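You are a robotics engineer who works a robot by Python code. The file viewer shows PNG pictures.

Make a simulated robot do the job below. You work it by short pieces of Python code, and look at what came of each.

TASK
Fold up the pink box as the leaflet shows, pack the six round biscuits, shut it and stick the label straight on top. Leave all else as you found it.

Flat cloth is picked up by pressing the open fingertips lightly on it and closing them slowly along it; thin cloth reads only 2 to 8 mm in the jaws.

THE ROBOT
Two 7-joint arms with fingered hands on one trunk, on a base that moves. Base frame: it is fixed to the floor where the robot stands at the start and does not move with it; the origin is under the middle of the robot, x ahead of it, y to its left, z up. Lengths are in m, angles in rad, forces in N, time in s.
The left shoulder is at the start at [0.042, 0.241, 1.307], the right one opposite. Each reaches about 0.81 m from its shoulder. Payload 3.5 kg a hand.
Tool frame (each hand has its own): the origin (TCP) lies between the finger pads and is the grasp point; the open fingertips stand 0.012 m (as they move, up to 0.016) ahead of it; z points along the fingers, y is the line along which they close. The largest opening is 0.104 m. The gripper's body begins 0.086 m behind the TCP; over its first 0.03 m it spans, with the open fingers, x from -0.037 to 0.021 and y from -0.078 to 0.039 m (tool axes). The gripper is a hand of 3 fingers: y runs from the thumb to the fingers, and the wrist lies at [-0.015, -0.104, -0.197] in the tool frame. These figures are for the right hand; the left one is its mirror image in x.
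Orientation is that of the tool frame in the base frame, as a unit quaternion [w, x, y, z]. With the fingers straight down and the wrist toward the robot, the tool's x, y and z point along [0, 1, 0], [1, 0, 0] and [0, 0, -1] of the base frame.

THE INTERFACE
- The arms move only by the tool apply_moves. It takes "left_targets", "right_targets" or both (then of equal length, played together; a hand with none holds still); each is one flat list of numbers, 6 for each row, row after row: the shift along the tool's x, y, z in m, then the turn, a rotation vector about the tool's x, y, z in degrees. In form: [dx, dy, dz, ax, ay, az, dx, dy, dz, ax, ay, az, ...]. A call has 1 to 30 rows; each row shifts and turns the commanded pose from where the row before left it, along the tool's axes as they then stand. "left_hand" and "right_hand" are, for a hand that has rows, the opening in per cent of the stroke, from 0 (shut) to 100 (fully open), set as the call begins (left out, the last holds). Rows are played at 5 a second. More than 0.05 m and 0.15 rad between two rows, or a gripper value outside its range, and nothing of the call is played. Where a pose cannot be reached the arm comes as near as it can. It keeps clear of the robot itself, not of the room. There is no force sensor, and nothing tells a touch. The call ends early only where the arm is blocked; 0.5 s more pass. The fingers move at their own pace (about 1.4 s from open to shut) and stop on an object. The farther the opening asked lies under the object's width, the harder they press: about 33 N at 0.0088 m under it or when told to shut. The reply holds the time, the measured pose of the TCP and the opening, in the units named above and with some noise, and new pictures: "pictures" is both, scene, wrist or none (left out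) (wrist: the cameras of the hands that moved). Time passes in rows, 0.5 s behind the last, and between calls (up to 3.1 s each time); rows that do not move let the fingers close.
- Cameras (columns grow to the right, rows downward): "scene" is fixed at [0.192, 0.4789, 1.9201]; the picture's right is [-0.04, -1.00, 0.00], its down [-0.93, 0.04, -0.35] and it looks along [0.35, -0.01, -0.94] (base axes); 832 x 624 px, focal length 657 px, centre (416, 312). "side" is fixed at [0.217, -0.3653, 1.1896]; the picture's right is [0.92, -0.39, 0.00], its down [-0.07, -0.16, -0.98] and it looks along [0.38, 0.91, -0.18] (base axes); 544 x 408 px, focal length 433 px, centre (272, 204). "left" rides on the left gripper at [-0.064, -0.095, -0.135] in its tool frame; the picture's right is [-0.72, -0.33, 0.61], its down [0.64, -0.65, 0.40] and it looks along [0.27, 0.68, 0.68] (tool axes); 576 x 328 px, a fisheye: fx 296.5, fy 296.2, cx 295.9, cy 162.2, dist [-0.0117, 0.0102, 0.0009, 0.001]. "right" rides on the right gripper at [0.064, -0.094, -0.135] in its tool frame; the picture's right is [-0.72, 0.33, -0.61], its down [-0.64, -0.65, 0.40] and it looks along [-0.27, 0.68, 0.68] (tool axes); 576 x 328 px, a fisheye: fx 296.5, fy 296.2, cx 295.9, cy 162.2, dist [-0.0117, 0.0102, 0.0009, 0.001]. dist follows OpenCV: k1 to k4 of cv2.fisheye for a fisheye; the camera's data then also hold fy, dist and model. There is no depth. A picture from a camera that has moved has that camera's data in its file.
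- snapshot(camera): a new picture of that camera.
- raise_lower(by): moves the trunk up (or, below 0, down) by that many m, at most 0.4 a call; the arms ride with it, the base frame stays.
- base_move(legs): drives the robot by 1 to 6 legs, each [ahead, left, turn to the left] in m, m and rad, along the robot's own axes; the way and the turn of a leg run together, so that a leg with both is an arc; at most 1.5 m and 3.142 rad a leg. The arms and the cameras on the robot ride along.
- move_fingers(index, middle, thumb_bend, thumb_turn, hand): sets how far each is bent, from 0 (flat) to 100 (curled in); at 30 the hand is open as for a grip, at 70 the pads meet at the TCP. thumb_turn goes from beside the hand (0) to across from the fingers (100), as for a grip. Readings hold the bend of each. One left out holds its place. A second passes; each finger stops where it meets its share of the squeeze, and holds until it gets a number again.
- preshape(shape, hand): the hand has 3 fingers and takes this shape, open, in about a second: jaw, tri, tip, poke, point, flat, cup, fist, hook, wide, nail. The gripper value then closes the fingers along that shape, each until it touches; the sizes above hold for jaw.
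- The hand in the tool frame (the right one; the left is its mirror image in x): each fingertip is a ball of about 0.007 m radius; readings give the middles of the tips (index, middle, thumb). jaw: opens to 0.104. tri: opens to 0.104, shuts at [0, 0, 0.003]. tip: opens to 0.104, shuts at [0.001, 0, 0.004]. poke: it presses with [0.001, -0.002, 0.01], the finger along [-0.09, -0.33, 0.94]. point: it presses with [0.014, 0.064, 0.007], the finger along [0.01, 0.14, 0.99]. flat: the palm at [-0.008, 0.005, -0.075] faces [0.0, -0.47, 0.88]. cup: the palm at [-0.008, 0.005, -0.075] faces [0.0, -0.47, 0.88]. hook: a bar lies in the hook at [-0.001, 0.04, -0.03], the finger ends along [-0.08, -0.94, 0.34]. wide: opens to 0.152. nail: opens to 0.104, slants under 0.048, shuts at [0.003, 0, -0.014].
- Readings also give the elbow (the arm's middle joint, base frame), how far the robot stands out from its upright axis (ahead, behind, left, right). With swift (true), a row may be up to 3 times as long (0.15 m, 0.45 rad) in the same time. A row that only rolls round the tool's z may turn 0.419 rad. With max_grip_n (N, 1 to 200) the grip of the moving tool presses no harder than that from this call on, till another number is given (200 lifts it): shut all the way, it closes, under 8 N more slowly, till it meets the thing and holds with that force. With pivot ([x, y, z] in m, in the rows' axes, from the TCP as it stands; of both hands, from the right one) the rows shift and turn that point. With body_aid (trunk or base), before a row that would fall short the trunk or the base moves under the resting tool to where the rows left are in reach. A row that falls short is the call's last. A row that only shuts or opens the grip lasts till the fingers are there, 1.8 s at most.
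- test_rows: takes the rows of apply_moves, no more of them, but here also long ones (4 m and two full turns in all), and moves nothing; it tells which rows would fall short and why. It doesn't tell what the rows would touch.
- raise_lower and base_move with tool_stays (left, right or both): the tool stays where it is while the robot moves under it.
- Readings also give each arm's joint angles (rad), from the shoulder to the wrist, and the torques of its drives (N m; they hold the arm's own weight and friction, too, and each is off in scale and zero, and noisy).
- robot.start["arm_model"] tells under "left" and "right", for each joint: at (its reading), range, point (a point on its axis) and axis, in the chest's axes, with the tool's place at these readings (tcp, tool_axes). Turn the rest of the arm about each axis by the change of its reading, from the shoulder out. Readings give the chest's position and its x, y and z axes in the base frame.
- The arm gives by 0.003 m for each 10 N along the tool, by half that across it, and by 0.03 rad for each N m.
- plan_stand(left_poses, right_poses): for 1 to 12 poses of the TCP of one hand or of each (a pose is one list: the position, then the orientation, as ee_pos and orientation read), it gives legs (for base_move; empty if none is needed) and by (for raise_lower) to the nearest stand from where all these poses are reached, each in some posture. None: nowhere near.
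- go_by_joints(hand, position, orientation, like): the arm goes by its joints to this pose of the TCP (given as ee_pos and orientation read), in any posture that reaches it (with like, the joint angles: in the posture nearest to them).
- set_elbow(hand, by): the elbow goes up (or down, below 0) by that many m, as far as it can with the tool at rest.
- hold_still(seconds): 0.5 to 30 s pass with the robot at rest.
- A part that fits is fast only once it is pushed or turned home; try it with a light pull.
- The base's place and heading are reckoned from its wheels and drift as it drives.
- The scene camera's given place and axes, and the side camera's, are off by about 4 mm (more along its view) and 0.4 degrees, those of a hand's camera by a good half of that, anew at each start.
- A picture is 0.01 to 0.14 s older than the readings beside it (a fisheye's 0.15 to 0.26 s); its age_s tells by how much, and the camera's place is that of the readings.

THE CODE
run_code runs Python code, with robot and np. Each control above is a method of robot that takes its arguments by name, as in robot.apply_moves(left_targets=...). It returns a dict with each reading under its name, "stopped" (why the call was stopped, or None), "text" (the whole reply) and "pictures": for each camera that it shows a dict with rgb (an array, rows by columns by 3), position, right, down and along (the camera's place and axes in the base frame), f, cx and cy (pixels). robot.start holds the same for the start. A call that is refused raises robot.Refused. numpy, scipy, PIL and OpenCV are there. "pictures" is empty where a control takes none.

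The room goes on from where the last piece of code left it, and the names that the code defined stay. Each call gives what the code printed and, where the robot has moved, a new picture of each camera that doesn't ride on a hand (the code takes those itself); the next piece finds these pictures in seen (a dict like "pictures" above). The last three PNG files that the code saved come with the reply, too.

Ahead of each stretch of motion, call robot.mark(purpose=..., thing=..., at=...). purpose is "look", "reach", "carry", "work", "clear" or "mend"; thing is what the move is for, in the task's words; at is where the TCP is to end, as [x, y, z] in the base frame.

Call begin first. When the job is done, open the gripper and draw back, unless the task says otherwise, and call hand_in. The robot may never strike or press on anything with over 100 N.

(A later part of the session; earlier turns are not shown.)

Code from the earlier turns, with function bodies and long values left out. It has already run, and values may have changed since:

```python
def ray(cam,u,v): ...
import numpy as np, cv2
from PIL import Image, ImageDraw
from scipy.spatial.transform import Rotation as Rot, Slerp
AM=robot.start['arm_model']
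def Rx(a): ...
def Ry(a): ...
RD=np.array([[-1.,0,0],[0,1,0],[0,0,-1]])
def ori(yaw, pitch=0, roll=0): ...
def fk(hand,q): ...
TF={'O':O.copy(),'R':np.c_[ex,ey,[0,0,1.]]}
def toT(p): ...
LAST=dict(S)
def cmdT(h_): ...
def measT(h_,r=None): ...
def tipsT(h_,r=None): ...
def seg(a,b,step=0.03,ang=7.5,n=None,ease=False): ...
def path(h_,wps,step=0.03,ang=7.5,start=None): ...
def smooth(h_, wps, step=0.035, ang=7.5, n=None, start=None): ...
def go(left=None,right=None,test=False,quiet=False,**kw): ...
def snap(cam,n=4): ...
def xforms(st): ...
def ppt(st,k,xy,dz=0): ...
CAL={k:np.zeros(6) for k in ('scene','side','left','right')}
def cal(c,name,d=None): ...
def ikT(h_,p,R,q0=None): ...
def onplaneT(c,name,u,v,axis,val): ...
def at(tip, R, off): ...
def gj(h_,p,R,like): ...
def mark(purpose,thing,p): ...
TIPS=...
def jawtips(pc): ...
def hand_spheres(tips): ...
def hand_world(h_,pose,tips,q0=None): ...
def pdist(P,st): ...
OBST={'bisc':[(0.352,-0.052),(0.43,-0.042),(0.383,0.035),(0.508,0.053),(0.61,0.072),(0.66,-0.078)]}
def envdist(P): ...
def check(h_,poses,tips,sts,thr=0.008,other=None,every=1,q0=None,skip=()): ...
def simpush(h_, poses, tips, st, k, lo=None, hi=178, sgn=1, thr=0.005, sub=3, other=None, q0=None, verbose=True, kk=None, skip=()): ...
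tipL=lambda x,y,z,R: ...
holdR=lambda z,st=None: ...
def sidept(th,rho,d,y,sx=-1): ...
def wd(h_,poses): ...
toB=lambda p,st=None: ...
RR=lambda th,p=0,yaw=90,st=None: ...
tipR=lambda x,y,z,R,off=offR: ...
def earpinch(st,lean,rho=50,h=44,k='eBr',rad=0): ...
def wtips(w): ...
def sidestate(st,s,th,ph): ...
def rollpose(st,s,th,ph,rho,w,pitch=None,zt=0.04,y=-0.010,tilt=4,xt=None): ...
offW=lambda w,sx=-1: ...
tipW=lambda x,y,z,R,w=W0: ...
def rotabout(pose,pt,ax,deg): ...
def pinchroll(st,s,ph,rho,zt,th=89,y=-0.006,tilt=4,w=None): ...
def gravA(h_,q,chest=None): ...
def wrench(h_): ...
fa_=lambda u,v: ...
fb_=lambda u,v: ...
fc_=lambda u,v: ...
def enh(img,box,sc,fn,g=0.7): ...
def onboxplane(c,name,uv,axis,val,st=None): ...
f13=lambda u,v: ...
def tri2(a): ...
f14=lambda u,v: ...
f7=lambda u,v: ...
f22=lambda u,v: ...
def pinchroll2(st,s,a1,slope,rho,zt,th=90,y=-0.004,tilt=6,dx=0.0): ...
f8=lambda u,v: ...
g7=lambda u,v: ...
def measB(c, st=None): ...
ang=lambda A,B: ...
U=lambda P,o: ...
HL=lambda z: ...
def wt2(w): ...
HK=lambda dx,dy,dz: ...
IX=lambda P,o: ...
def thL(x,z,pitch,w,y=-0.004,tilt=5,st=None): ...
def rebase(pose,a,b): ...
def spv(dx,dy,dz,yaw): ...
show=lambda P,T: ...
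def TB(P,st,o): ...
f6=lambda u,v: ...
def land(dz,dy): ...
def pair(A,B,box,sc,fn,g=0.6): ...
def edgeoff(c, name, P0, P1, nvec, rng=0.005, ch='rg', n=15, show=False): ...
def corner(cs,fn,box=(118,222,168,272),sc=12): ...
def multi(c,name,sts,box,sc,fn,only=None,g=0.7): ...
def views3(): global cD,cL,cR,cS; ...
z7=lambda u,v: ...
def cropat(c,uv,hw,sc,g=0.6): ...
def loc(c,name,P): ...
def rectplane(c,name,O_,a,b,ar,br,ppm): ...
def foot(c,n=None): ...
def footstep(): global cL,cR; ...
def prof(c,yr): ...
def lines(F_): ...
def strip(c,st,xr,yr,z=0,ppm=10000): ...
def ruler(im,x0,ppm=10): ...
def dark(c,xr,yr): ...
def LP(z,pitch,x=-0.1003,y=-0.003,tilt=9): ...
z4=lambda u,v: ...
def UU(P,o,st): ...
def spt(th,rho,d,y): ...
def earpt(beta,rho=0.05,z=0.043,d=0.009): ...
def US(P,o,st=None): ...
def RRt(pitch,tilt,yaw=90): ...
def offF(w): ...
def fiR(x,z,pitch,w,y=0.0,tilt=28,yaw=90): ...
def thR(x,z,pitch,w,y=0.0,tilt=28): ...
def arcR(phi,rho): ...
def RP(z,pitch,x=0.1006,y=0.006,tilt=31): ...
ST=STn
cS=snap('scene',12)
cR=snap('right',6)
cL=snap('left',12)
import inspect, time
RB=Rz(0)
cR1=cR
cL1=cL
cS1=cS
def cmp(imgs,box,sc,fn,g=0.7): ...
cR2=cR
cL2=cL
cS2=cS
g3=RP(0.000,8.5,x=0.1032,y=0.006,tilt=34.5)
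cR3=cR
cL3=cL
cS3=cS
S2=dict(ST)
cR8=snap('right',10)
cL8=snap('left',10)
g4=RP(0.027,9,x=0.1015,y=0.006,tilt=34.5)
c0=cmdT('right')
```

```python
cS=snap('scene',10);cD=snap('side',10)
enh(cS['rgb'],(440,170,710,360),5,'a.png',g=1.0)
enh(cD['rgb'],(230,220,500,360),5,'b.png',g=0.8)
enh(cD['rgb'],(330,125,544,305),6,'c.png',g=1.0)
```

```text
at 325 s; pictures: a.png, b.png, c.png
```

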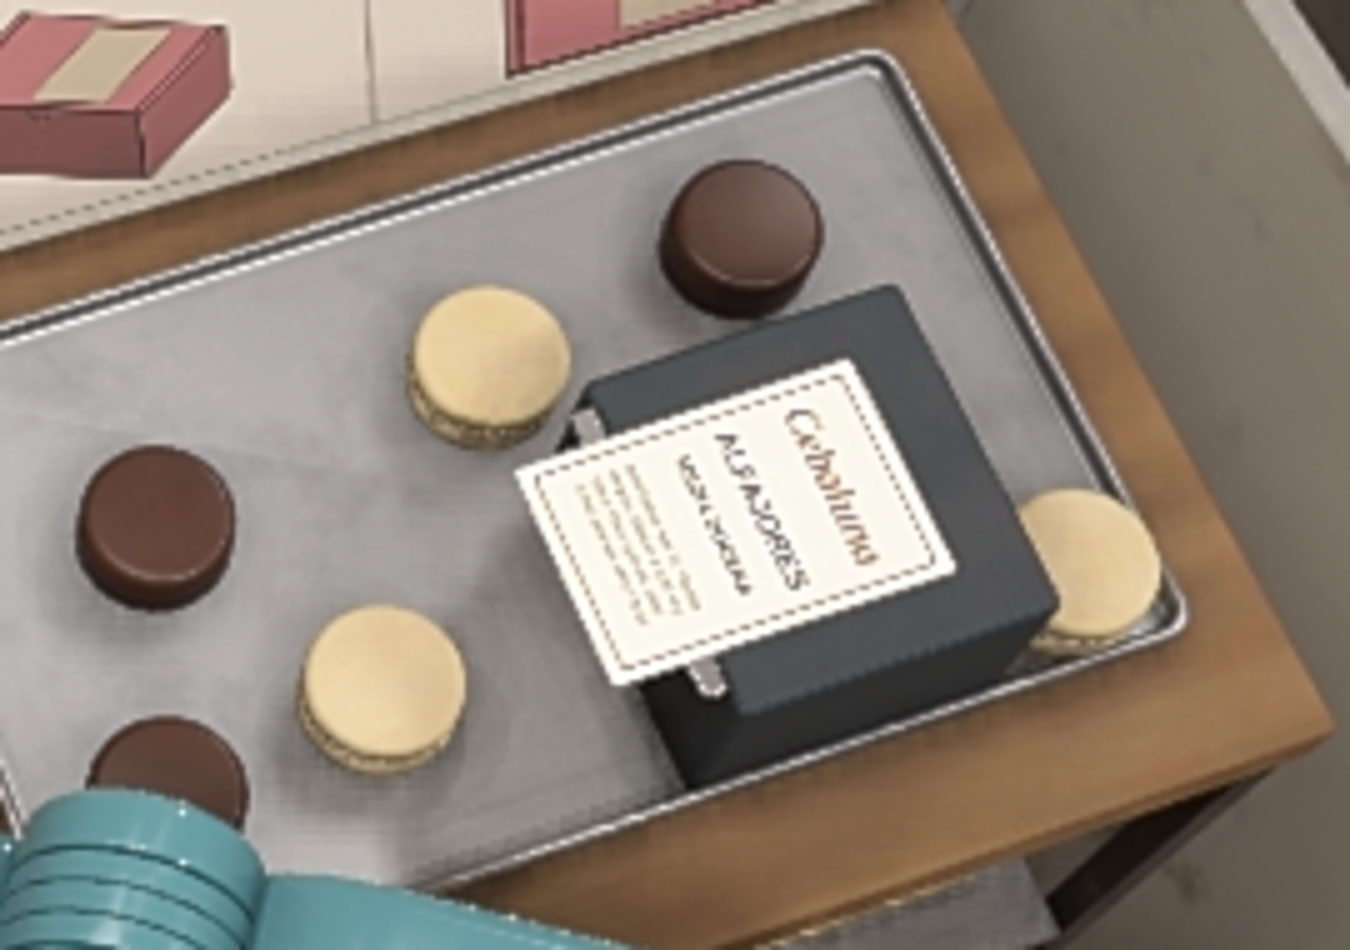

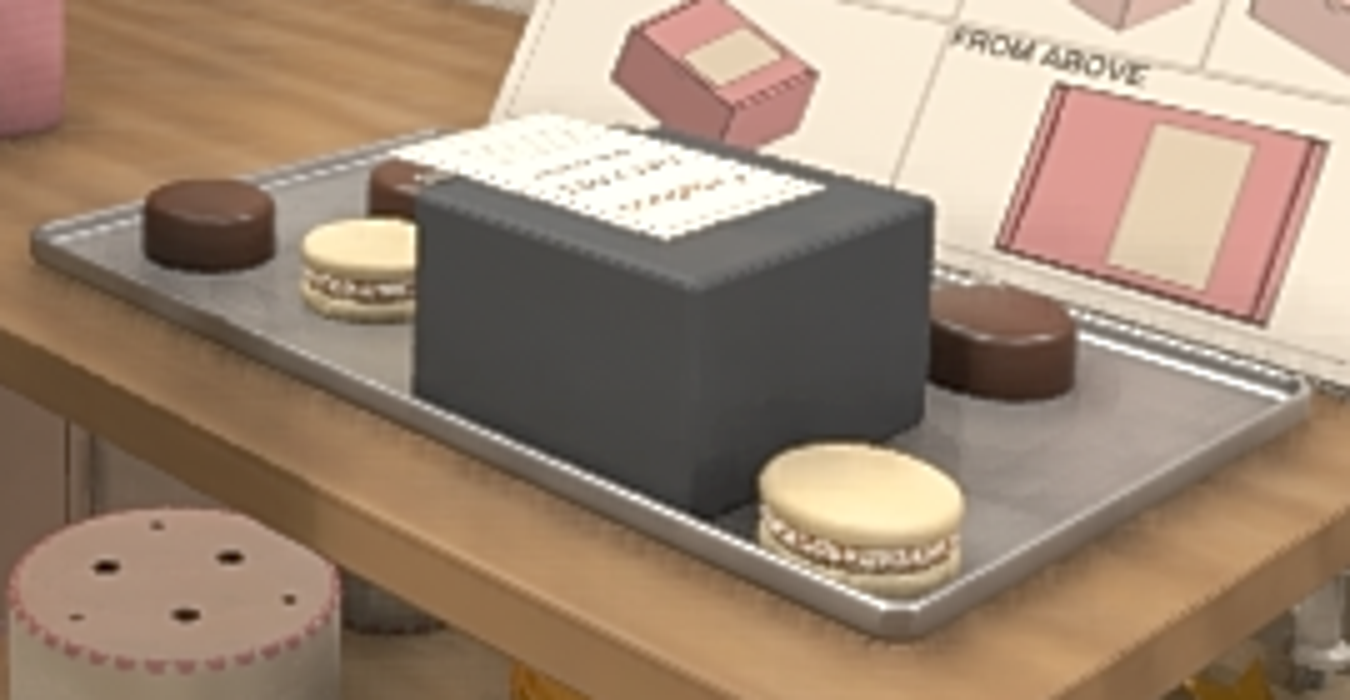

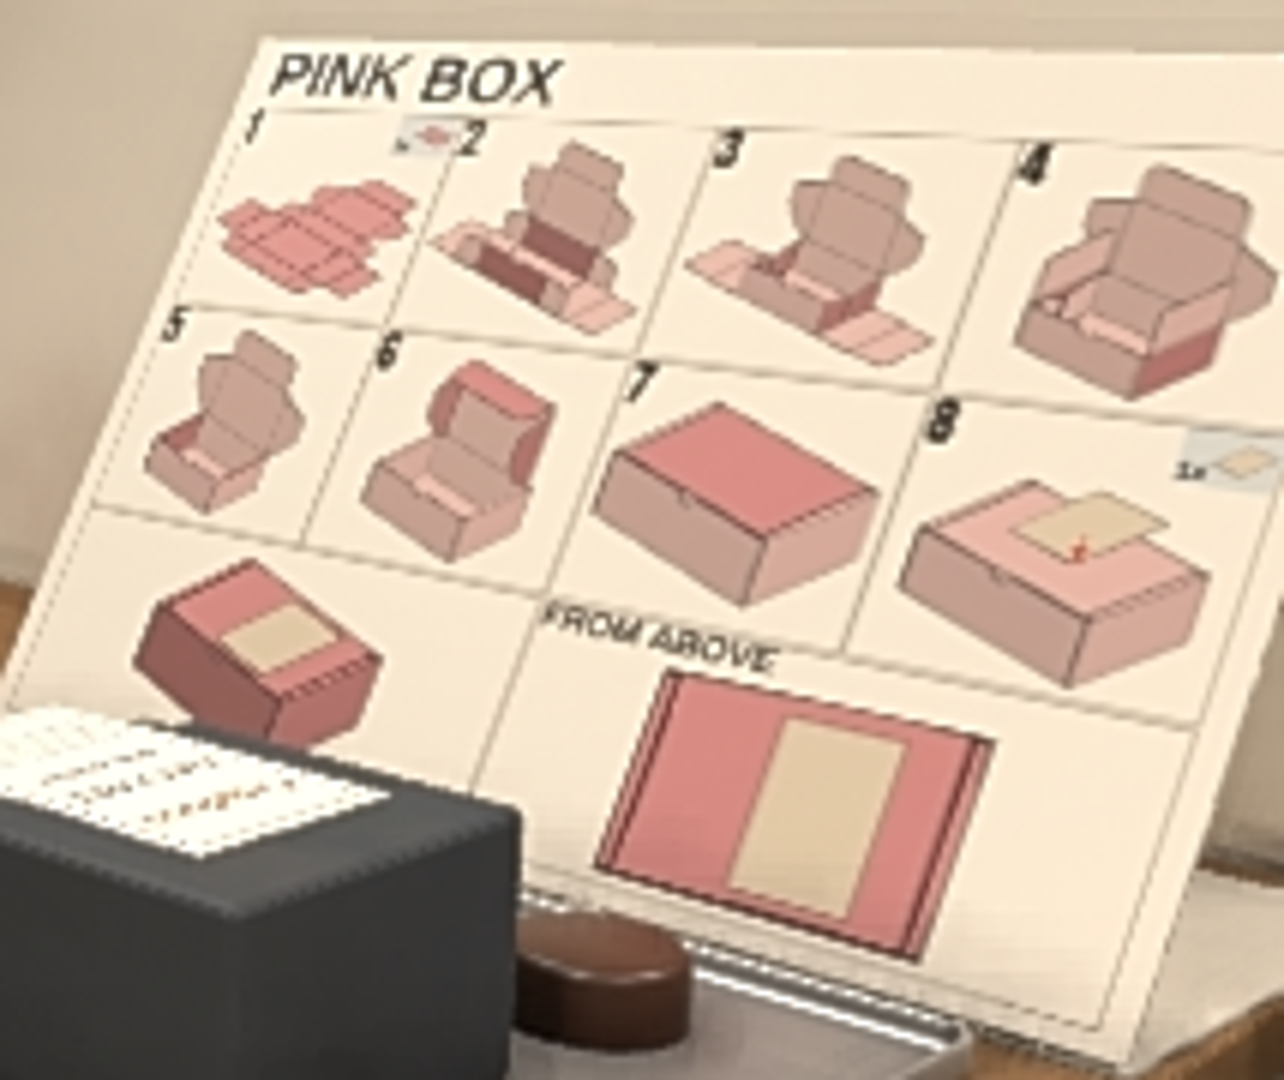

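```python
def triT(a):
    A=np.zeros((3,3));b=np.zeros(3);R_=[]
    for c,n,uv in a:
        o,d=ray(cal(c,n),*uv);d=d/np.linalg.norm(d);M=np.eye(3)-np.outer(d,d);A+=M;b+=M@o;R_.append((o,M))
    p=np.linalg.solve(A,b);return (toT(p)*1000).round(1),[round(float(np.linalg.norm(M@(p-o))*1000),1) for o,M in R_]
sa=lambda u,v:(440+u/5-.5,170+v/5-.5); sb=lambda u,v:(230+u/5-.5,220+v/5-.5)
for nm,a,b in (('B0',(168,785),(209,198)),('B1',(386,679),(370,242)),('B4',(746,223),(1000,314)),('B5',(1085,563),(861,478)),
  ('lab FR',(957,572),(668,241)),('lab BR',(850,358),(826,187)),('lab FL',(613,687),(385,154)),('lab BL',(513,470),(548,113)),('disp FR',(1058,605),(697,288)),('disp BR',(897,284),(932,203)),('disp FL',(738,714),(416,192))):
    print(nm,triT([(cS,'scene',sa(*a)),(cD,'side',sb(*b))]))
for nm,a in (('B0',(168,785)),('B1',(386,679)),('B2',(158,513)),('B3',(492,356)),('B4',(746,223)),('B5',(1085,563))):
    print(nm,(onplaneT(cS,'scene',*sa(*a),2,0.025)*1000).round(1))
print(CAL, toT(cS['position']),toT(cD['position']))
print('dia',np.linalg.norm(onplaneT(cS,'scene',*sa(305,679),2,0.024)-onplaneT(cS,'scene',*sa(467,679),2,0.024)),np.linalg.norm(onplaneT(cS,'scene',*sa(80,513),2,0.024)-onplaneT(cS,'scene',*sa(236,513),2,0.024)))
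```

```text
B0 (array([351. , -54.3,  23.7]), [1.1, 1.1])
B1 (array([429.9, -44.2,  24.5]), [1.0, 1.0])
B4 (array([610.3,  70.3,  22. ]), [0.1, 0.1])
B5 (array([659.3, -82.3,  26.4]), [0.0, 0.0])
lab FR (array([594.6, -85.9,  76.9]), [0.2, 0.2])
lab BR (array([594.5,  -8.9,  77.9]), [0.5, 0.5])
lab FL (array([479.1, -85.8,  76.6]), [0.9, 0.9])
lab BL (array([479.8,  -8.3,  76.7]), [0.1, 0.1])
disp FR (array([ 620.2, -105.4,   74.5]), [0.1, 0.1])
disp BR (array([620.3,  10.2,  75.7]), [1.3, 1.3])
disp FL (array([ 512.2, -105.5,   75.3]), [0.1, 0.1])
B0 [351.4 -53.7  25. ]
B1 [430.4 -43.4  25. ]
B2 [382.5  35.4  25. ]
B3 [508.1  51.6  25. ]
B4 [609.   69.1  25. ]
B5 [660.  -81.9  25. ]
{'scene': array([-0.004 ,  0.0018, -0.0005, -0.0001,  0.0008,  0.0077]), 'side': array([-0.0002, -0.0025,  0.0043, -0.0028,  0.0035, -0.0011]), 'left': array([-0.0005, -0.0008,  0.0039,  0.0016,  0.0052, -0.0036]), 'right': array([-0.0001,  0.0011,  0.0035, -0.0006,  0.0024,  0.0004])} [ 0.1563 -0.3513  1.0079] [ 0.9723 -0.569   0.2774]
dia 0.05201097242065193 0.05107970235053937
at 325 s; pictures: none, as the robot has not moved
```

```python
print(np.round(AM['right']['range'],2).tolist())
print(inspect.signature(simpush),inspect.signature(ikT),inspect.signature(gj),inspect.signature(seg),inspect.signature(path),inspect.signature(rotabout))
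BIS=np.array([(351,-54),(430,-44),(382.5,35.5),(508,52),(609.5,69.5),(659.5,-82)])/1000
OBST['bisc']=[tuple(b) for b in BIS]
ST.update(Rr=90,Ir=90)
import itertools
def cyl(P,c,R_=0.026,H=0.024): return np.hypot(np.maximum(0,np.hypot(P[:,0]-c[0],P[:,1]-c[1])-R_),np.maximum(0,P[:,2]-H))
BOFF=np.array([-0.002,0,0.005])
HS=hand_spheres(jawtips(58))
def place_clear(st,spots,yaws,pitches,rolls=(0,)):
    out={}
    for i,c in enumerate(spots):
        for ya in yaws:
            for pi_ in pitches:
              for ro in rolls:
                R=ori(ya,pi_,ro);p=np.array([c[0],c[1],0.013])-R@BOFF
                P=p+HS[1]@R.T;r=HS[2]
                D=pdist(P,st);w=min((D[k]-r).min() for k in D if k!='base')
                out[i,ya,pi_,ro]=(w,[(cyl(P,s)-r).min() for s in spots])
    return out
def bestorder(out,n=6,pen=lambda k:0):
    best={0:(1,[])}
    for m in range(1,1<<n):
        b=(-1,None)
        for i in range(n):
            if not m>>i&1: continue
            pm=m^(1<<i);js=[j for j in range(n) if pm>>j&1]
            v,k=max((min([w]+[bb[j] for j in js])-pen(k),k) for k,(w,bb) in out.items() if k[0]==i)
            t=min(v,best[pm][0])
            if t>b[0]: b=(t,best[pm][1]+[(k,round(v*1000,1))])
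        best[m]=b
    return best[(1<<n)-1]
S0=dict(ST,x=0,y=0,yaw=0)
for nm,st in (('flat',S0),('prefolded',dict(S0,T=55,fr=55,L=0))):
  for px,py,cy in ((56,56,0),(60,56,0),(60,62,0),(62,70,0)):
    spots=[np.array([a*px,cy+b*py/2])/1000 for b in (1,-1) for a in (-1,0,1)]
    o=place_clear(st,spots,range(-45,106,15),(0,10,20))
    t=bestorder(o,pen=lambda k:k[2]*0.00005);print(nm,px,py,round(t[0]*1000,1),t[1])
```

```text
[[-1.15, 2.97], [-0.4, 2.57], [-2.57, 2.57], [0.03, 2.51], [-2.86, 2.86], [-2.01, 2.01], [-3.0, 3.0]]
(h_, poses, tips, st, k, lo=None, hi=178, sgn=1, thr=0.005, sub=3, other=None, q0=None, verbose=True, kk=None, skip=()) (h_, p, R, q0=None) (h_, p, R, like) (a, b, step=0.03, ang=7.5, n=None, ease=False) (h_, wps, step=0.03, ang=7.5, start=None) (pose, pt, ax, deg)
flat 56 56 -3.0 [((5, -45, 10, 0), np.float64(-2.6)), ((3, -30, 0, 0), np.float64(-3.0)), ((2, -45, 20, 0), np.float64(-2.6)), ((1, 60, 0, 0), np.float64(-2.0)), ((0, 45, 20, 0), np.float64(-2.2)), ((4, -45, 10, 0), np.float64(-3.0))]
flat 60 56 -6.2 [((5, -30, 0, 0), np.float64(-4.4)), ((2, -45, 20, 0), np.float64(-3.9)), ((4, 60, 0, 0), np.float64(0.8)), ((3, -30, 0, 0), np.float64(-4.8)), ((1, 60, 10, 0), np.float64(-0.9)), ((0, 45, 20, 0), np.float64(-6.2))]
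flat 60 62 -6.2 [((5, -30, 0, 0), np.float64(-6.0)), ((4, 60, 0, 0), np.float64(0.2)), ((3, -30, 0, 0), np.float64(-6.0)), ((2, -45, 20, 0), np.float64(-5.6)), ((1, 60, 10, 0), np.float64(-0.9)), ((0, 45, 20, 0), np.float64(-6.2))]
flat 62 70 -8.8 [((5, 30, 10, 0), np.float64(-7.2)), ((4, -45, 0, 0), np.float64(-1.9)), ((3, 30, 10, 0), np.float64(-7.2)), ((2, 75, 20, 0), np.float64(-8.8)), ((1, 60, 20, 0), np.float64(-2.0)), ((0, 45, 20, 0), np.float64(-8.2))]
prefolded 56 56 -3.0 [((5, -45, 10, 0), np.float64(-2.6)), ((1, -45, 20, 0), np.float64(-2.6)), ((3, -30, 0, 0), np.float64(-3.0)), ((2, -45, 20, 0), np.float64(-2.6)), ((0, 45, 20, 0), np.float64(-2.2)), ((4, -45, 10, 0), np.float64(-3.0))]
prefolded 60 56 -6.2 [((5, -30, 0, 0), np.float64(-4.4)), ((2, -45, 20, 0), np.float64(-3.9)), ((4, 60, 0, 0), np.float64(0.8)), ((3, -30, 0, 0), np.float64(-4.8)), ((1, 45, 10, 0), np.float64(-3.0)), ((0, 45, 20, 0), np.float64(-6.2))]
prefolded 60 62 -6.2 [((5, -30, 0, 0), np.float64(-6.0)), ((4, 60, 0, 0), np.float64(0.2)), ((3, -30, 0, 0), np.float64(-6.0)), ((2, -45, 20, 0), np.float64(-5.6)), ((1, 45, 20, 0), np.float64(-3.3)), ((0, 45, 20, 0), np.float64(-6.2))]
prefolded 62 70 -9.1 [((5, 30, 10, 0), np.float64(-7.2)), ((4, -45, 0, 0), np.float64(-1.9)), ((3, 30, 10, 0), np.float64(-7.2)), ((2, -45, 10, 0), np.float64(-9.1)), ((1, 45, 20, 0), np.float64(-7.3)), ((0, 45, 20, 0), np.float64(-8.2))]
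at 325 s; pictures: none, as the robot has not moved
```

```python
from scipy.optimize import minimize
HS=hand_spheres(jawtips(56/104*100))
for n_,p_,r_ in zip(*HS):
    if n_[:-1] in('index','middle','thumb'): print(n_,(p_*1000).round(0),round(r_*1000,1),end=' | ')
HP=HS[1]*1000;HR=HS[2]*1000
def cons(v):
    v=v.reshape(6,5);out=[]
    for i,(x,y,ya,pi_,ro) in enumerate(v):
        R=ori(ya,pi_,ro);P=np.array([x,y,14.])+(HP-BOFF*1000)@R.T
        up=np.maximum(0,P[:,2]-75)
        def wl(d): return np.where(up>0,np.hypot(np.maximum(d,0),up),d)
        low=HP[:,2]>-100
        c=[(wl(96.2-P[:,0])-HR)[low],(wl(96.2+P[:,0])-HR)[low],(wl(P[:,1]+69+0.045*P[:,2])-HR)[low],69+0.02*P[:,2]-P[:,1]-HR]
        out+=[np.sort(a)[:2] for a in c]
        t=HP[:,2]>-30
        for j in range(i):
            d=np.hypot(np.maximum(0,np.hypot(P[t,0]-v[j,0],P[t,1]-v[j,1])-26),np.maximum(0,P[t,2]-24))-HR[t]
            out.append(np.sort(d)[:1]);out.append([np.hypot(x-v[j,0],y-v[j,1])-52])
    return np.concatenate(out)
rng=np.random.default_rng(0);res=[];t0=time.time()
bnds=[(-63,63),(-36,41),(-50,105),(-7,7),(-18,18)]*6+[(-20,20)]
while time.time()-t0<100:
    g=np.array([(a*56,b*28) for b in (1,-1) for a in (-1,0,1)],float)[rng.permutation(6)]+rng.normal(0,3,(6,2))
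    v0=np.c_[g,rng.uniform(-45,100,6),np.zeros(6),np.zeros(6)].ravel()
    r=minimize(lambda z:-z[-1],np.r_[v0,-10],jac=lambda z:np.r_[np.zeros(30),-1],bounds=bnds,constraints={'type':'ineq','fun':lambda z:cons(z[:-1])-z[-1]},method='SLSQP',options={'maxiter':40,'eps':1e-2})
    res.append((cons(r.x[:-1]).min(),r.x[:-1].reshape(6,5)))
res.sort(key=lambda a:-a[0]);print(len(res))
for a in res[:4]: print(round(a[0],1));print(a[1].round(0))
```

```text
index1 [ 10.  27. -72.] 10.0 | index1 [  9.  32. -62.] 9.9 | index1 [  9.  37. -53.] 9.8 | index1 [  8.  42. -43.] 9.6 | index1 [  8.  47. -34.] 9.5 | index2 [  8.  47. -34.] 9.0 | index2 [  8.  46. -26.] 8.8 | index2 [  7.  45. -17.] 8.7 | index2 [ 7. 44. -9.] 8.5 | index3 [ 7. 44. -9.] 8.0 | index3 [ 6. 39. -2.] 7.5 | index3 [ 6. 34.  5.] 7.0 | middle1 [-17.  30. -77.] 10.0 | middle1 [-16.  33. -67.] 9.9 | middle1 [-15.  35. -56.] 9.8 | middle1 [-15.  38. -46.] 9.6 | middle1 [-14.  40. -35.] 9.5 | middle2 [-14.  40. -35.] 9.0 | middle2 [-13.  40. -27.] 8.8 | middle2 [-13.  40. -19.] 8.7 | middle2 [-12.  39. -11.] 8.5 | middle3 [-12.  39. -11.] 8.0 | middle3 [-12.  37.  -2.] 7.5 | middle3 [-11.  34.   6.] 7.0 | thumb1 [ 10. -32. -86.] 15.0 | thumb1 [  9. -35. -76.] 14.2 | thumb1 [  8. -38. -65.] 13.5 | thumb1 [  7. -41. -55.] 12.8 | thumb1 [  5. -44. -45.] 12.0 | thumb2 [  5. -44. -45.] 10.0 | thumb2 [  4. -43. -35.] 9.7 | thumb2 [  3. -43. -25.] 9.3 | thumb2 [  2. -43. -15.] 9.0 | thumb3 [  2. -43. -15.] 8.5 | thumb3 [  1. -39.  -5.] 8.0 | thumb3 [  0. -35.   4.] 7.5 | 279
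1.6
[[-63. -27. -33.  -7.   9.]
 [  8.  28.  46.   7.  -8.]
 [-49.  25.  41.   7.  -1.]
 [ 51. -30.  68.  -7.  -6.]
 [ 63.  24.  33.   7.  -3.]
 [ -3. -29.  45.   6.  17.]]
1.6
[[ -4.  17. -15.   6.  18.]
 [-47. -31.  57.   7.  11.]
 [-57.  23. -37.   7.  16.]
 [  6. -36. -49.  -3.  -1.]
 [ 57. -20.   2.  -7.   3.]
 [ 53.  35.  57.   6. -16.]]
0.3
[[-10. -36.  73.   0.   0.]
 [ 55.  21. -47.   7.  -6.]
 [-62. -28. -32.  -5.   7.]
 [ 51. -31.  53.  -1.   5.]
 [  3.  26.  48.  -4.  -6.]
 [-49.  23.  54.   5.  10.]]
0.2
[[  0. -32. -41.  -1.  -1.]
 [  1.  21.  92.  -1.  -8.]
 [-51.  26.  36.   7.  -4.]
 [ 55. -34. -40.  -2.  -8.]
 [-52. -35.  51.   5.  18.]
 [ 53.  19. -35.   3.   2.]]
at 325 s; pictures: none, as the robot has not moved
```

```python
for w in (0,0.028,0.047,0.06,0.08,0.104): print(w,(np.array(wt2(w))*1000).round(1).tolist(),(jawtips(w/0.104*100)*1000).round(1).tolist())
p,R=measT('right');print((((tipsT('right')-p)@R)*1000).round(1))
# refit the box pose
cS=snap('scene',8)
multi(cS,'scene',[None,ST],(160,255,390,465),4,'a.png')
```

```text
0 [[6.0, 7.0, 4.0], [-11.0, 7.0, 4.0], [0.0, -8.0, 3.0]] [[6.0, 7.0, 4.0], [-11.0, 7.0, 4.0], [0.0, -8.0, 3.0]]
0.028 [[6.0, 20.7, 5.3], [-11.0, 20.7, 5.7], [0.0, -21.7, 4.3]] [[6.0, 20.7, 5.3], [-11.0, 20.7, 5.7], [0.0, -21.7, 4.3]]
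0.047 [[6.0, 30.0, 5.5], [-11.0, 30.0, 6.2], [0.0, -31.0, 4.5]] [[6.0, 30.0, 5.5], [-11.0, 30.0, 6.2], [0.0, -31.0, 4.5]]
0.06 [[6.0, 36.4, 5.4], [-11.0, 36.4, 6.2], [0.0, -37.4, 4.4]] [[6.0, 36.4, 5.4], [-11.0, 36.4, 6.2], [0.0, -37.4, 4.4]]
0.08 [[6.0, 46.2, 4.7], [-11.0, 46.2, 5.8], [0.0, -47.2, 3.7]] [[6.0, 46.2, 4.7], [-11.0, 46.2, 5.8], [0.0, -47.2, 3.7]]
0.104 [[6.0, 58.0, 3.0], [-11.0, 58.0, 4.5], [0.0, -59.0, 2.0]] [[6.0, 58.0, 3.0], [-11.0, 58.0, 4.5], [0.0, -59.0, 2.0]]
[[  6.7  20.7   4.2]
 [-11.2  21.    4.3]
 [  0.3 -22.    2.5]]
at 325 s; pictures: a.png
```

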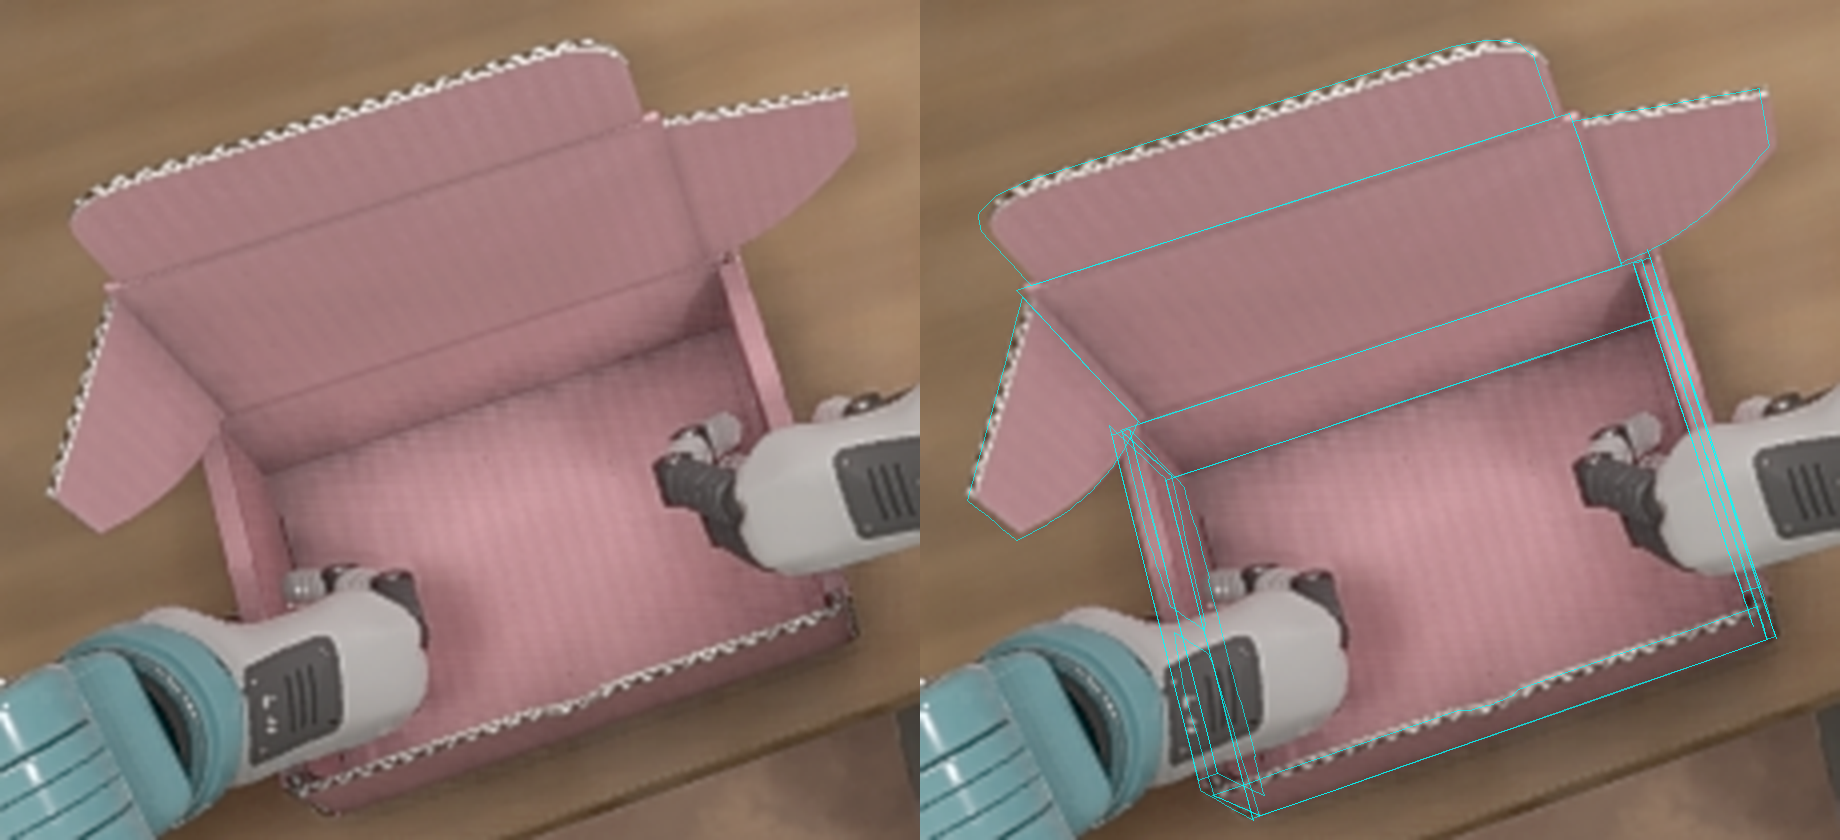

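```python
ST['x']=56.3;ST['y']=-58.3
from scipy.optimize import brentq
W=0.050;TP=np.array(wt2(W));TP[:,2]-=0.0012
def flap_pose(al,d,s,pitch,tilt,gap,st=None):
    st=dict(st or ST,fr=al)
    th=ppt(st,'fr',(93+d,143+s),-8.5)
    RL,tL=xforms(st)['L']
    def pose(ya):
        R=RB@Rx(tilt)@ori(ya,pitch);return (th-R@TP[2],R)
    def g(ya):
        nm,P,r,_,_=hand_world('right',pose(ya),TP);m=np.array([n[:-1] in('middle','index') for n in nm]);Q=(P-tL)@RL
        m&=(Q[:,0]<0.095)
        if not m.any(): return 1
        return (Q[m,2]-r[m]-0.001).min()-gap
    yas=np.arange(140,0,-1.);ya=[y for y in yas if g(y)>=0 and g(y)<0.5][-1]
    return pose(ya),ya
for al,d,s,pi_,ti,gap in ((-6,48,97,18,22,0.003),(15,48,97,18,22,0.001),(35,48,97,18,22,0.001),(55,48,97,16,22,0.002),(75,48,97,14,22,0.004),(90,48,97,12,22,0.006),(104,48,97,10,22,0.008)):
    ps,ya=flap_pose(al,d,s,pi_,ti,gap);print(al,ya,((toB(ps[0]+TP@ps[1].T))*1000).round(0).tolist());check('right',[ps],TP,dict(ST,fr=al),thr=0.01)
```

```text
-6 118.0 [[89.0, 46.0, 174.0], [80.0, 60.0, 179.0], [140.0, 85.0, 169.0]]
0  [1.3, 0.7, -1.3, 1.5, -1.1, 1.2, 1.6] L/middle3 3, fr/thumb2 -3
15 98.0 [[82.0, 47.0, 182.0], [79.0, 62.0, 188.0], [142.0, 67.0, 170.0]]
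0  [1.1, 0.8, -1.1, 1.8, -1.3, 1.0, 1.9] L/middle3 1, T/middle2 7, fr/thumb2 -3
35 81.0 [[76.0, 47.0, 189.0], [78.0, 63.0, 195.0], [137.0, 51.0, 171.0]]
0  [0.8, 0.9, -0.8, 2.0, -1.7, 0.8, 2.3] L/middle3 1, T/middle3 5, fr/thumb2 -1
55 68.0 [[68.0, 47.0, 193.0], [74.0, 62.0, 198.0], [127.0, 37.0, 171.0]]
0  [0.4, 0.4, -0.2, 2.2, -2.2, 1.3, 2.5] L/middle3 2, T/middle3 5, fr/thumb3 0
75 60.0 [[57.0, 46.0, 195.0], [65.0, 60.0, 199.0], [114.0, 27.0, 171.0]]
0  [0.3, 0.2, -0.2, 2.3, -2.4, 1.4, 2.5] L/middle3 4, T/middle3 6, fr/thumb3 0
90 59.0 [[45.0, 44.0, 193.0], [53.0, 58.0, 198.0], [102.0, 23.0, 172.0]]
0  [0.3, 0.1, -0.2, 2.3, -2.5, 1.5, 2.6] L/middle3 6, T/middle3 8, fr/thumb3 0
104 62.0 [[31.0, 41.0, 190.0], [39.0, 56.0, 195.0], [90.0, 23.0, 172.0]]
0  [0.4, 0.1, -0.3, 2.3, -2.5, 1.5, 2.6] L/middle3 8, fr/thumb3 0
at 325 s; pictures: none, as the robot has not moved
```

```python
def tuck_pose(be,lead,gam,X=20,r=50,st=None,w=0.002):
    st=dict(st or ST,T=be);ab=st['B']+st['L']+be-90
    R=RB@Rx(ab+lead)@Ry(gam)@RD
    return at(ppt(st,'T',(X,279+r)),R,(0,0,0.0035))
S1=dict(ST,fr=56)
for gam,X in ((25,20),(40,30),(55,50)):
    print('gam',gam);q=[0.4,0.1,-0.3,2.3,-2.5,1.5,2.6]
    for be,lead in ((0,15),(25,10),(50,5),(75,-5),(92,-10),(108,-18)):
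        ps=tuck_pose(be,lead,gam,X);q=check('right',[ps],TIPS['shut'],dict(S1,T=be),thr=0.012,q0=q,other=('left',cmdT('left'),TIPS['shut']),skip=('T',))
```

```text
gam 25
0 IKERR 0.194 [0.5, -0.4, -0.2, 2.2, -2.8, 1.7, 3.0] torso/forearm -18
0 IKERR 0.140 [0.1, -0.4, -0.3, 2.4, -2.8, 1.3, 3.0] torso/forearm -50
0 IKERR 0.035 [-0.2, -0.4, -0.3, 2.4, -2.8, 0.7, 2.7] torso/forearm -50
0  [-0.3, -0.3, -0.3, 2.2, -2.2, 0.3, 2.0] torso/forearm -50
0  [0.3, 0.5, -1.1, 2.1, -1.7, -0.8, 2.0] 
0  [0.5, 0.5, -1.4, 1.9, -1.8, -1.1, 2.1] 
gam 40
0 IKERR 0.130 [0.5, -0.4, 0.1, 2.2, -2.8, 1.7, 3.0] torso/forearm -12
0 IKERR 0.065 [0.2, -0.4, -0.1, 2.4, -2.8, 1.3, 3.0] torso/forearm -50
0  [-0.1, -0.4, -0.1, 2.3, -2.5, 0.8, 2.7] torso/forearm -50
0  [-0.2, -0.0, -0.3, 2.2, -1.8, 0.3, 2.1] torso/forearm -4
0  [-0.1, 0.1, -0.3, 2.0, -0.7, 0.4, 0.9] torso/forearm 11
0  [-0.1, 0.2, -0.4, 1.9, -0.3, 0.6, 0.5] 
gam 55
0 IKERR 0.158 [0.6, -0.4, 0.4, 2.2, -2.8, 1.8, 3.0] torso/forearm 6
0 IKERR 0.041 [0.2, -0.4, 0.2, 2.3, -2.4, 1.3, 3.0] torso/forearm -50
0  [-0.0, -0.1, -0.0, 2.2, -2.0, 0.8, 2.7] torso/forearm 10
0  [-0.0, 0.3, -0.3, 2.1, -1.0, 0.3, 1.7] 
0  [-0.0, 0.3, -0.3, 1.9, -0.6, 0.6, 1.2] 
0  [0.1, 0.3, -0.3, 1.8, -0.4, 0.8, 0.9]
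at 325 s; pictures: none, as the robot has not moved
```

```python
qn=[1.3,0.7,-1.3,1.5,2.04,-1.2,-1.54]
FL=[(-6,48,97,18,22,0.003),(15,48,97,18,22,0.001),(35,48,97,18,22,0.001),(55,48,97,16,22,0.002),(75,48,97,14,22,0.004),(90,48,97,12,22,0.006),(108,48,97,10,22,0.008)]
q=qn
for a in FL:
    ps,ya=flap_pose(*a);q=check('right',[ps],TP,dict(ST,fr=a[0]),thr=0.002,q0=q);print('   ',ya,ikT('right',*ps,q)[2][3].round(3))
qe=q
for gam,X in ((25,20),(40,30),(55,50),(75,60)):
    print('gam',gam);q=qe
    for be,lead in ((0,20),(25,12),(50,5),(75,-5),(92,-10),(108,-18)):
        ps=tuck_pose(be,lead,gam,X);q=check('right',[ps],TIPS['shut'],dict(S1,T=be),thr=0.012,q0=q,other=('left',cmdT('left'),TIPS['shut']),skip=('T',))
```

```text
0  [1.2, 0.6, -1.0, 1.5, 1.9, -1.4, -1.5] fr/thumb2 -3
    118.0 [ 0.465 -0.189  0.294]
0  [1.0, 0.8, -0.8, 1.8, 1.7, -1.1, -1.2] L/middle3 1, fr/thumb2 -3
    98.0 [ 0.494 -0.232  0.259]
0  [0.8, 0.9, -0.8, 2.0, 1.5, -0.8, -0.8] L/middle3 1, fr/thumb2 -1
    81.0 [ 0.518 -0.265  0.251]
0  [0.8, 0.9, -0.8, 2.2, 1.1, -0.8, -0.3] fr/thumb3 0
    68.0 [ 0.525 -0.275  0.25 ]
0  [0.7, 0.8, -0.8, 2.3, 0.8, -0.9, 0.0] fr/thumb3 0
    60.0 [ 0.513 -0.272  0.236]
0  [0.8, 0.8, -0.9, 2.3, 0.7, -0.9, 0.1] fr/thumb3 0
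    59.0 [ 0.502 -0.259  0.236]
0  [0.9, 0.7, -1.0, 2.3, 0.7, -1.0, 0.1] fr/thumb3 -0
    62.0 [ 0.49  -0.238  0.245]
gam 25
0  [1.1, 0.5, -1.0, 2.2, 0.4, -1.5, 1.4] 
0  [0.9, 0.5, -1.0, 2.4, -0.1, -1.4, 1.3] 
0  [0.5, 0.5, -1.0, 2.4, -0.6, -1.1, 1.3] 
0  [0.2, 0.4, -0.9, 2.2, -1.2, -0.7, 1.5] torso/forearm 8
0  [0.3, 0.5, -1.1, 2.1, -1.7, -0.9, 2.0] 
0  [0.5, 0.5, -1.4, 1.9, -1.8, -1.1, 2.1] 
gam 40
0  [0.8, 0.5, -0.7, 2.2, 0.5, -1.2, 1.3] 
0  [0.6, 0.5, -0.7, 2.4, 0.1, -1.0, 1.2] 
0  [0.3, 0.5, -0.7, 2.3, -0.3, -0.6, 1.2] 
0  [-0.0, 0.3, -0.5, 2.2, -0.7, -0.1, 1.2] 
0  [-0.1, 0.1, -0.4, 2.0, -0.6, 0.3, 0.8] 
0  [-0.1, 0.2, -0.4, 1.9, -0.3, 0.6, 0.5] 
gam 55
0  [0.6, 0.6, -0.5, 2.2, 0.7, -0.9, 1.1] 
0  [0.4, 0.6, -0.5, 2.3, 0.5, -0.6, 1.0] 
0  [0.2, 0.6, -0.5, 2.2, 0.3, -0.2, 0.8] 
0  [0.1, 0.6, -0.5, 2.1, 0.2, 0.2, 0.7] 
0  [0.1, 0.5, -0.6, 1.9, 0.1, 0.5, 0.6] 
0  [0.2, 0.5, -0.6, 1.8, 0.1, 0.7, 0.5] 
gam 75
0  [0.5, 0.7, -0.5, 2.0, 1.2, -0.4, 0.8] 
0  [0.6, 0.9, -1.0, 2.0, 1.2, 0.1, 0.7] 
0  [0.7, 0.9, -1.1, 1.9, 0.9, 0.5, 0.7] 
0  [0.6, 0.8, -1.1, 1.8, 0.6, 0.7, 0.7] 
0  [0.6, 0.7, -1.1, 1.6, 0.4, 0.9, 0.7] 
0  [0.6, 0.7, -1.0, 1.5, 0.3, 1.0, 0.7] fr/thumb1 6, bisc/wrist 6
at 325 s; pictures: none, as the robot has not moved
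```

```python
def fkT(h_,q):
    p,R,pts,axs=fk(h_,q);C=np.array(LAST['chest axes']).T;c0=np.array(LAST['chest position']) if 'chest position' in LAST else np.array(LAST['chest'])
    return toT(c0+C@p),TF['R'].T@C@R
print([k for k in LAST if 'chest' in k]);print(fkT('right',LAST['right_joint angles'])[0],measT('right')[0])
F0=flap_pose(*FL[0])[0];PRE=(F0[0]-0.045*F0[1][:,2],F0[1])
c0=cmdT('right')
A_=(c0[0]+[0.03,-0.012,0.095],RRt(22,30))
mid=(c0[0]+[0.003,-0.004,0.06],RRt(12,33))
out=smooth('right',[mid,A_],step=0.03)
qA=check('right',out,TP,ST,thr=0.008)
qB,e,_=ikT('right',*PRE,qn);print(qB.round(2),e)
for t in np.linspace(0,1,11):
    q=qA+(qB-qA)*t;ps=fkT('right',q);print(round(t,1),(ps[0]*1000).round(0),end=' ');check('right',[ps],TP,ST,thr=0.02,q0=q)
```

```text
['chest position', 'chest axes']
[ 0.1549 -0.0522  0.0261] [ 0.156  -0.0528  0.0245]
0   
1   
2   
3  [0.4, 0.9, -0.5, 2.1, -1.5, 0.8, 1.8] 
[ 1.26  0.7  -1.01  1.59  1.97 -1.4  -1.42] 3.20819641815823e-16
0.0 [186. -64. 122.] 0  [0.5, 1.0, -0.7, 2.1, -1.5, 0.7, 1.8] 
0.1 [154. -30. 194.] 0  [0.5, 0.9, -0.7, 2.1, -1.1, 0.6, 1.5] 
0.2 [153.  16. 258.] 0  [0.6, 0.9, -0.7, 2.0, -0.8, 0.4, 1.2] T/index3 1
0.3 [175.  70. 299.] 0  [0.7, 0.8, -0.7, 1.9, -0.5, 0.2, 0.9] 
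0.4 [205. 120. 307.] 0  [0.7, 0.8, -0.7, 1.9, -0.1, -0.1, 0.5] 
0.5 [230. 154. 286.] 0  [0.8, 0.8, -0.8, 1.8, 0.2, -0.3, 0.2] 
0.6 [241. 165. 249.] 0  [0.9, 0.8, -0.8, 1.8, 0.6, -0.5, -0.1] 
0.7 [236. 149. 213.] 0  [1.0, 0.8, -0.9, 1.7, 0.9, -0.7, -0.4] 
0.8 [220. 111. 191.] 0  [1.1, 0.7, -0.9, 1.7, 1.3, -0.9, -0.8] 
0.9 [199.  58. 192.] 0  [1.2, 0.7, -1.0, 1.6, 1.6, -1.2, -1.1] L/index1 13, T/index1 11, fr/index2 16
1.0 [182.  -2. 219.] 0  [1.2, 0.7, -1.0, 1.6, 1.9, -1.4, -1.4] L/middle3 17, T/middle3 15, fr/thumb3 20
at 325 s; pictures: none, as the robot has not moved
```

```python
def minclear(h_,ps,tips,st,q):
    nm,P,r,_,_=hand_world(h_,ps,tips);D={**pdist(P,st),**envdist(P)};return min((d-r).min() for d in D.values())
res=[]
qcur=np.array(LAST['right_joint angles'])
for dx in (0.03,0.06,0.09):
  for dy in (-0.012,0.02):
    for pa,ti in ((22,30),(35,30),(35,15),(22,15),(45,20)):
      A_=(c0[0]+[dx,dy,0.10],RRt(pa,ti));qA,e,_=ikT('right',*A_,qcur)
      for bo,pb in (((0,0,0),0),((0.03,-0.01,0.0),15),((0.05,-0.02,0.0),30)):
        B_=(PRE[0]+bo,PRE[1]@Rx(-pb));qB,e2,_=ikT('right',*B_,qn)
        P_=[fkT('right',qA+(qB-qA)*t) for t in np.linspace(0,1,15)]
        cl=[minclear('right',p_,TP,ST,None) for p_ in P_];L_=sum(np.linalg.norm(a[0]-b[0]) for a,b in zip(P_,P_[1:]))
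        res.append((round(min(cl[1:-1])*1000),round(L_*1000),dx,dy,pa,ti,bo,pb,qA.round(1).tolist()[4:],qB.round(1).tolist()[4:]))
for r_ in sorted([r for r in res if r[0]>=18],key=lambda r:r[1])[:12]: print(r_)
```

```text
at 325 s; pictures: none, as the robot has not moved
```

```python
for r_ in sorted(res,key=lambda r:-r[0])[:14]: print(r_)
print()
for r_ in sorted(res,key=lambda r:r[1])[:8]: print(r_)
A_=(c0[0]+[0.09,0.02,0.10],RRt(35,15));qA,e,_=ikT('right',*A_,qcur);B_=(PRE[0]+(0.03,-0.01,0),PRE[1]@Rx(-15));qB,e2,_=ikT('right',*B_,qn)
for t in np.linspace(0,1,11):
    q=qA+(qB-qA)*t;ps=fkT('right',q);print(round(t,1),(ps[0]*1000).round(0),end=' ');check('right',[ps],TP,ST,thr=0.03,q0=q)
```

```text
(3, 558, 0.09, -0.012, 35, 15, (0, 0, 0), 0, [-0.7, 1.0, 1.4], [2.0, -1.4, -1.4])
(3, 581, 0.09, -0.012, 22, 15, (0, 0, 0), 0, [-1.0, 0.8, 1.7], [2.0, -1.4, -1.4])
(3, 543, 0.09, 0.02, 35, 30, (0, 0, 0), 0, [-0.8, 0.9, 1.1], [2.0, -1.4, -1.4])
(2, 580, 0.06, -0.012, 22, 15, (0, 0, 0), 0, [-1.1, 0.8, 1.8], [2.0, -1.4, -1.4])
(2, 556, 0.09, -0.012, 45, 20, (0, 0, 0), 0, [-0.6, 1.1, 1.1], [2.0, -1.4, -1.4])
(2, 571, 0.09, 0.02, 35, 15, (0, 0, 0), 0, [-0.8, 1.0, 1.4], [2.0, -1.4, -1.4])
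(2, 569, 0.09, 0.02, 45, 20, (0, 0, 0), 0, [-0.6, 1.1, 1.1], [2.0, -1.4, -1.4])
(1, 548, 0.06, -0.012, 35, 15, (0, 0, 0), 0, [-0.8, 0.9, 1.5], [2.0, -1.4, -1.4])
(0, 720, 0.06, -0.012, 22, 30, (0.05, -0.02, 0.0), 30, [-1.2, 0.6, 1.6], [2.3, -1.8, -1.7])
(0, 548, 0.06, 0.02, 22, 30, (0, 0, 0), 0, [-1.2, 0.7, 1.6], [2.0, -1.4, -1.4])
(0, 711, 0.09, -0.012, 22, 30, (0.05, -0.02, 0.0), 30, [-1.1, 0.6, 1.5], [2.3, -1.8, -1.7])
(0, 530, 0.09, -0.012, 35, 30, (0, 0, 0), 0, [-0.7, 0.9, 1.1], [2.0, -1.4, -1.4])
(-1, 687, 0.03, -0.012, 35, 30, (0.05, -0.02, 0.0), 30, [-0.9, 0.7, 1.3], [2.3, -1.8, -1.7])
(-1, 541, 0.06, -0.012, 45, 20, (0, 0, 0), 0, [-0.6, 1.0, 1.2], [2.0, -1.4, -1.4])

(-3, 513, 0.03, -0.012, 35, 30, (0, 0, 0), 0, [-0.9, 0.7, 1.3], [2.0, -1.4, -1.4])
(-2, 520, 0.06, -0.012, 35, 30, (0, 0, 0), 0, [-0.8, 0.8, 1.2], [2.0, -1.4, -1.4])
(-8, 526, 0.03, 0.02, 35, 30, (0, 0, 0), 0, [-0.9, 0.8, 1.3], [2.0, -1.4, -1.4])
(-3, 529, 0.03, -0.012, 45, 20, (0, 0, 0), 0, [-0.7, 0.9, 1.2], [2.0, -1.4, -1.4])
(0, 530, 0.09, -0.012, 35, 30, (0, 0, 0), 0, [-0.7, 0.9, 1.1], [2.0, -1.4, -1.4])
(-4, 533, 0.06, 0.02, 35, 30, (0, 0, 0), 0, [-0.8, 0.9, 1.2], [2.0, -1.4, -1.4])
(-2, 536, 0.09, -0.012, 22, 30, (0, 0, 0), 0, [-1.1, 0.6, 1.5], [2.0, -1.4, -1.4])
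(-6, 541, 0.03, -0.012, 35, 15, (0, 0, 0), 0, [-0.9, 0.8, 1.5], [2.0, -1.4, -1.4])
0.0 [246. -32. 127.] 0  [0.8, 1.0, -0.9, 1.6, -0.7, 1.0, 1.4] 
0.1 [234.  43. 193.] 0  [0.7, 1.0, -0.8, 1.6, -0.5, 0.8, 1.1] fr/index3 26
0.2 [254. 111. 243.] 0  [0.8, 0.9, -0.8, 1.6, -0.2, 0.5, 0.8] 
0.3 [291. 166. 263.] 0  [0.8, 0.9, -0.8, 1.6, 0.1, 0.2, 0.5] 
0.4 [327. 199. 252.] 0  [0.9, 0.9, -0.8, 1.5, 0.4, -0.0, 0.2] 
0.5 [344. 209. 220.] 0  [0.9, 0.8, -0.8, 1.5, 0.7, -0.3, -0.1] leaflet/middle3 17
0.6 [337. 194. 184.] 0  [0.9, 0.8, -0.8, 1.5, 1.0, -0.5, -0.4] leaflet/middle3 10
0.7 [309. 158. 160.] 0  [1.0, 0.8, -0.8, 1.5, 1.3, -0.8, -0.7] 
0.8 [271. 108. 157.] 0  [1.0, 0.7, -0.8, 1.5, 1.5, -1.1, -1.0] 
0.9 [235.  49. 178.] 0  [1.0, 0.7, -0.8, 1.4, 1.8, -1.3, -1.3] fr/index2 12
1.0 [212. -12. 219.] 0  [1.1, 0.7, -0.8, 1.4, 2.1, -1.6, -1.6] fr/thumb3 25
at 325 s; pictures: none, as the robot has not moved
```

```python
res=[];t0=time.time();rng=np.random.default_rng(1)
ang=lambda A,B:np.linalg.norm(Rot.from_matrix(A.T@B).as_rotvec())
while time.time()-t0<90:
    da=np.array([rng.uniform(0.02,0.10),rng.uniform(-0.08,0.0),rng.uniform(0.095,0.16)]);pa,ti=rng.uniform(15,45),rng.uniform(20,55)
    A_=(c0[0]+da,RRt(pa,ti));qA,e,_=ikT('right',*A_,qcur)
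    if e>0.002 or qA[5]<0.1: continue
    pb=np.array([rng.uniform(0.18,0.26),rng.uniform(-0.07,0.02),rng.uniform(0.2,0.26)]);yb,pp,tb=rng.uniform(75,118),rng.uniform(10,45),rng.uniform(10,45)
    B_=(pb,Rx(tb)@ori(yb,pp));qB,e2,_=ikT('right',*B_,[0.8,0.8,-0.8,2,1.5,-0.8,-1.0])
    if e2>0.002 or qB[5]>-0.1: continue
    P_=[fkT('right',qA+(qB-qA)*t) for t in np.linspace(0,1,11)]
    Q_=[c0]+P_+[PRE];L_=sum(np.linalg.norm(a[0]-b[0])+0.1*ang(a[1],b[1]) for a,b in zip(Q_,Q_[1:]))
    if L_>0.85: continue
    cl=min(minclear('right',p_,TP,ST,None) for p_ in P_)
    res.append((round(cl*1000),round(L_*1000),da.round(3).tolist(),round(pa),round(ti),pb.round(3).tolist(),round(yb),round(pp),round(tb),qA.round(1).tolist()[4:],qB.round(1).tolist()[4:]))
print(len(res))
for r_ in sorted([r for r in res if r[0]>=22],key=lambda r:r[1])[:10]: print(r_)
```

```text
61
(36, 669, [0.085, -0.072, 0.133], 26, 39, [0.205, -0.05, 0.211], 80, 23, 39, [-0.7, 0.4, 1.1], [1.6, -0.5, -1.2])
(25, 680, [0.038, -0.008, 0.128], 21, 44, [0.205, -0.017, 0.225], 78, 12, 42, [-1.5, 0.4, 1.7], [1.2, -0.7, -0.7])
(58, 696, [0.021, -0.041, 0.158], 24, 46, [0.215, -0.051, 0.254], 76, 21, 45, [-1.6, 0.4, 1.9], [1.5, -0.4, -0.9])
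(32, 724, [0.083, -0.059, 0.11], 26, 43, [0.239, -0.049, 0.207], 88, 21, 44, [-0.7, 0.4, 0.9], [1.8, -0.7, -1.5])
(49, 731, [0.087, -0.054, 0.146], 25, 42, [0.22, -0.051, 0.226], 92, 13, 41, [-0.8, 0.4, 1.1], [1.5, -0.8, -1.0])
(40, 738, [0.06, -0.043, 0.097], 20, 30, [0.213, -0.052, 0.222], 87, 14, 41, [-1.4, 0.5, 1.8], [1.4, -0.7, -0.9])
(26, 741, [0.02, -0.012, 0.122], 22, 53, [0.187, -0.038, 0.228], 86, 23, 40, [-1.8, 0.4, 1.7], [1.6, -0.7, -1.1])
(31, 748, [0.042, -0.024, 0.119], 32, 42, [0.22, -0.029, 0.221], 85, 13, 34, [-0.9, 0.6, 1.1], [1.5, -0.8, -0.9])
(34, 768, [0.089, -0.043, 0.111], 19, 54, [0.223, -0.069, 0.238], 108, 21, 44, [-0.9, 0.2, 0.9], [1.8, -1.0, -1.4])
(58, 774, [0.026, -0.046, 0.122], 22, 45, [0.224, -0.055, 0.257], 80, 12, 36, [-1.7, 0.4, 1.8], [1.4, -0.7, -0.7])
at 325 s; pictures: none, as the robot has not moved
```

```python
A_=(c0[0]+[0.055,-0.052,0.13],RRt(25,42))
mid=(c0[0]+[0.006,-0.010,0.065],RRt(13,36))
out=smooth('right',[mid,A_],step=0.035)
check('right',out,TP,ST,thr=0.01)
mark('reach','pink box: right lid flap',F0[0])
go(right=out,right_hand=W/0.152*100,max_grip_n=25)
views3()
qA=np.array(LAST['right_joint angles'])
multi(cS,'scene',[None,ST],(160,255,390,465),4,'a.png')
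Image.fromarray(np.vstack([cR['rgb'],cL['rgb']])).resize((1152,1312),Image.BICUBIC).save('b.png')
```

```text
0   
1   
2   
3   
4  [0.1, 1.1, -0.3, 2.3, -1.4, 0.6, 1.6] 
right tcp [ 209.3 -103.2  153.2] err [-2.2  0.8 -3.8] rot [-0.  -0.1 -0.1] w 0.0486 wide [51.0, 51.0, 52.0, 100.0]
   tips [[178.7, -114.6, 156.0], [178.7, -101.4, 167.6], [237.6, -92.2, 140.0]] q [0.39, 1.29, -0.74, 2.31, -1.2, 0.4, 1.44] elb [590.0, -372.0, 304.0]
at 327 s; pictures: scene, side, a.png, b.png
```

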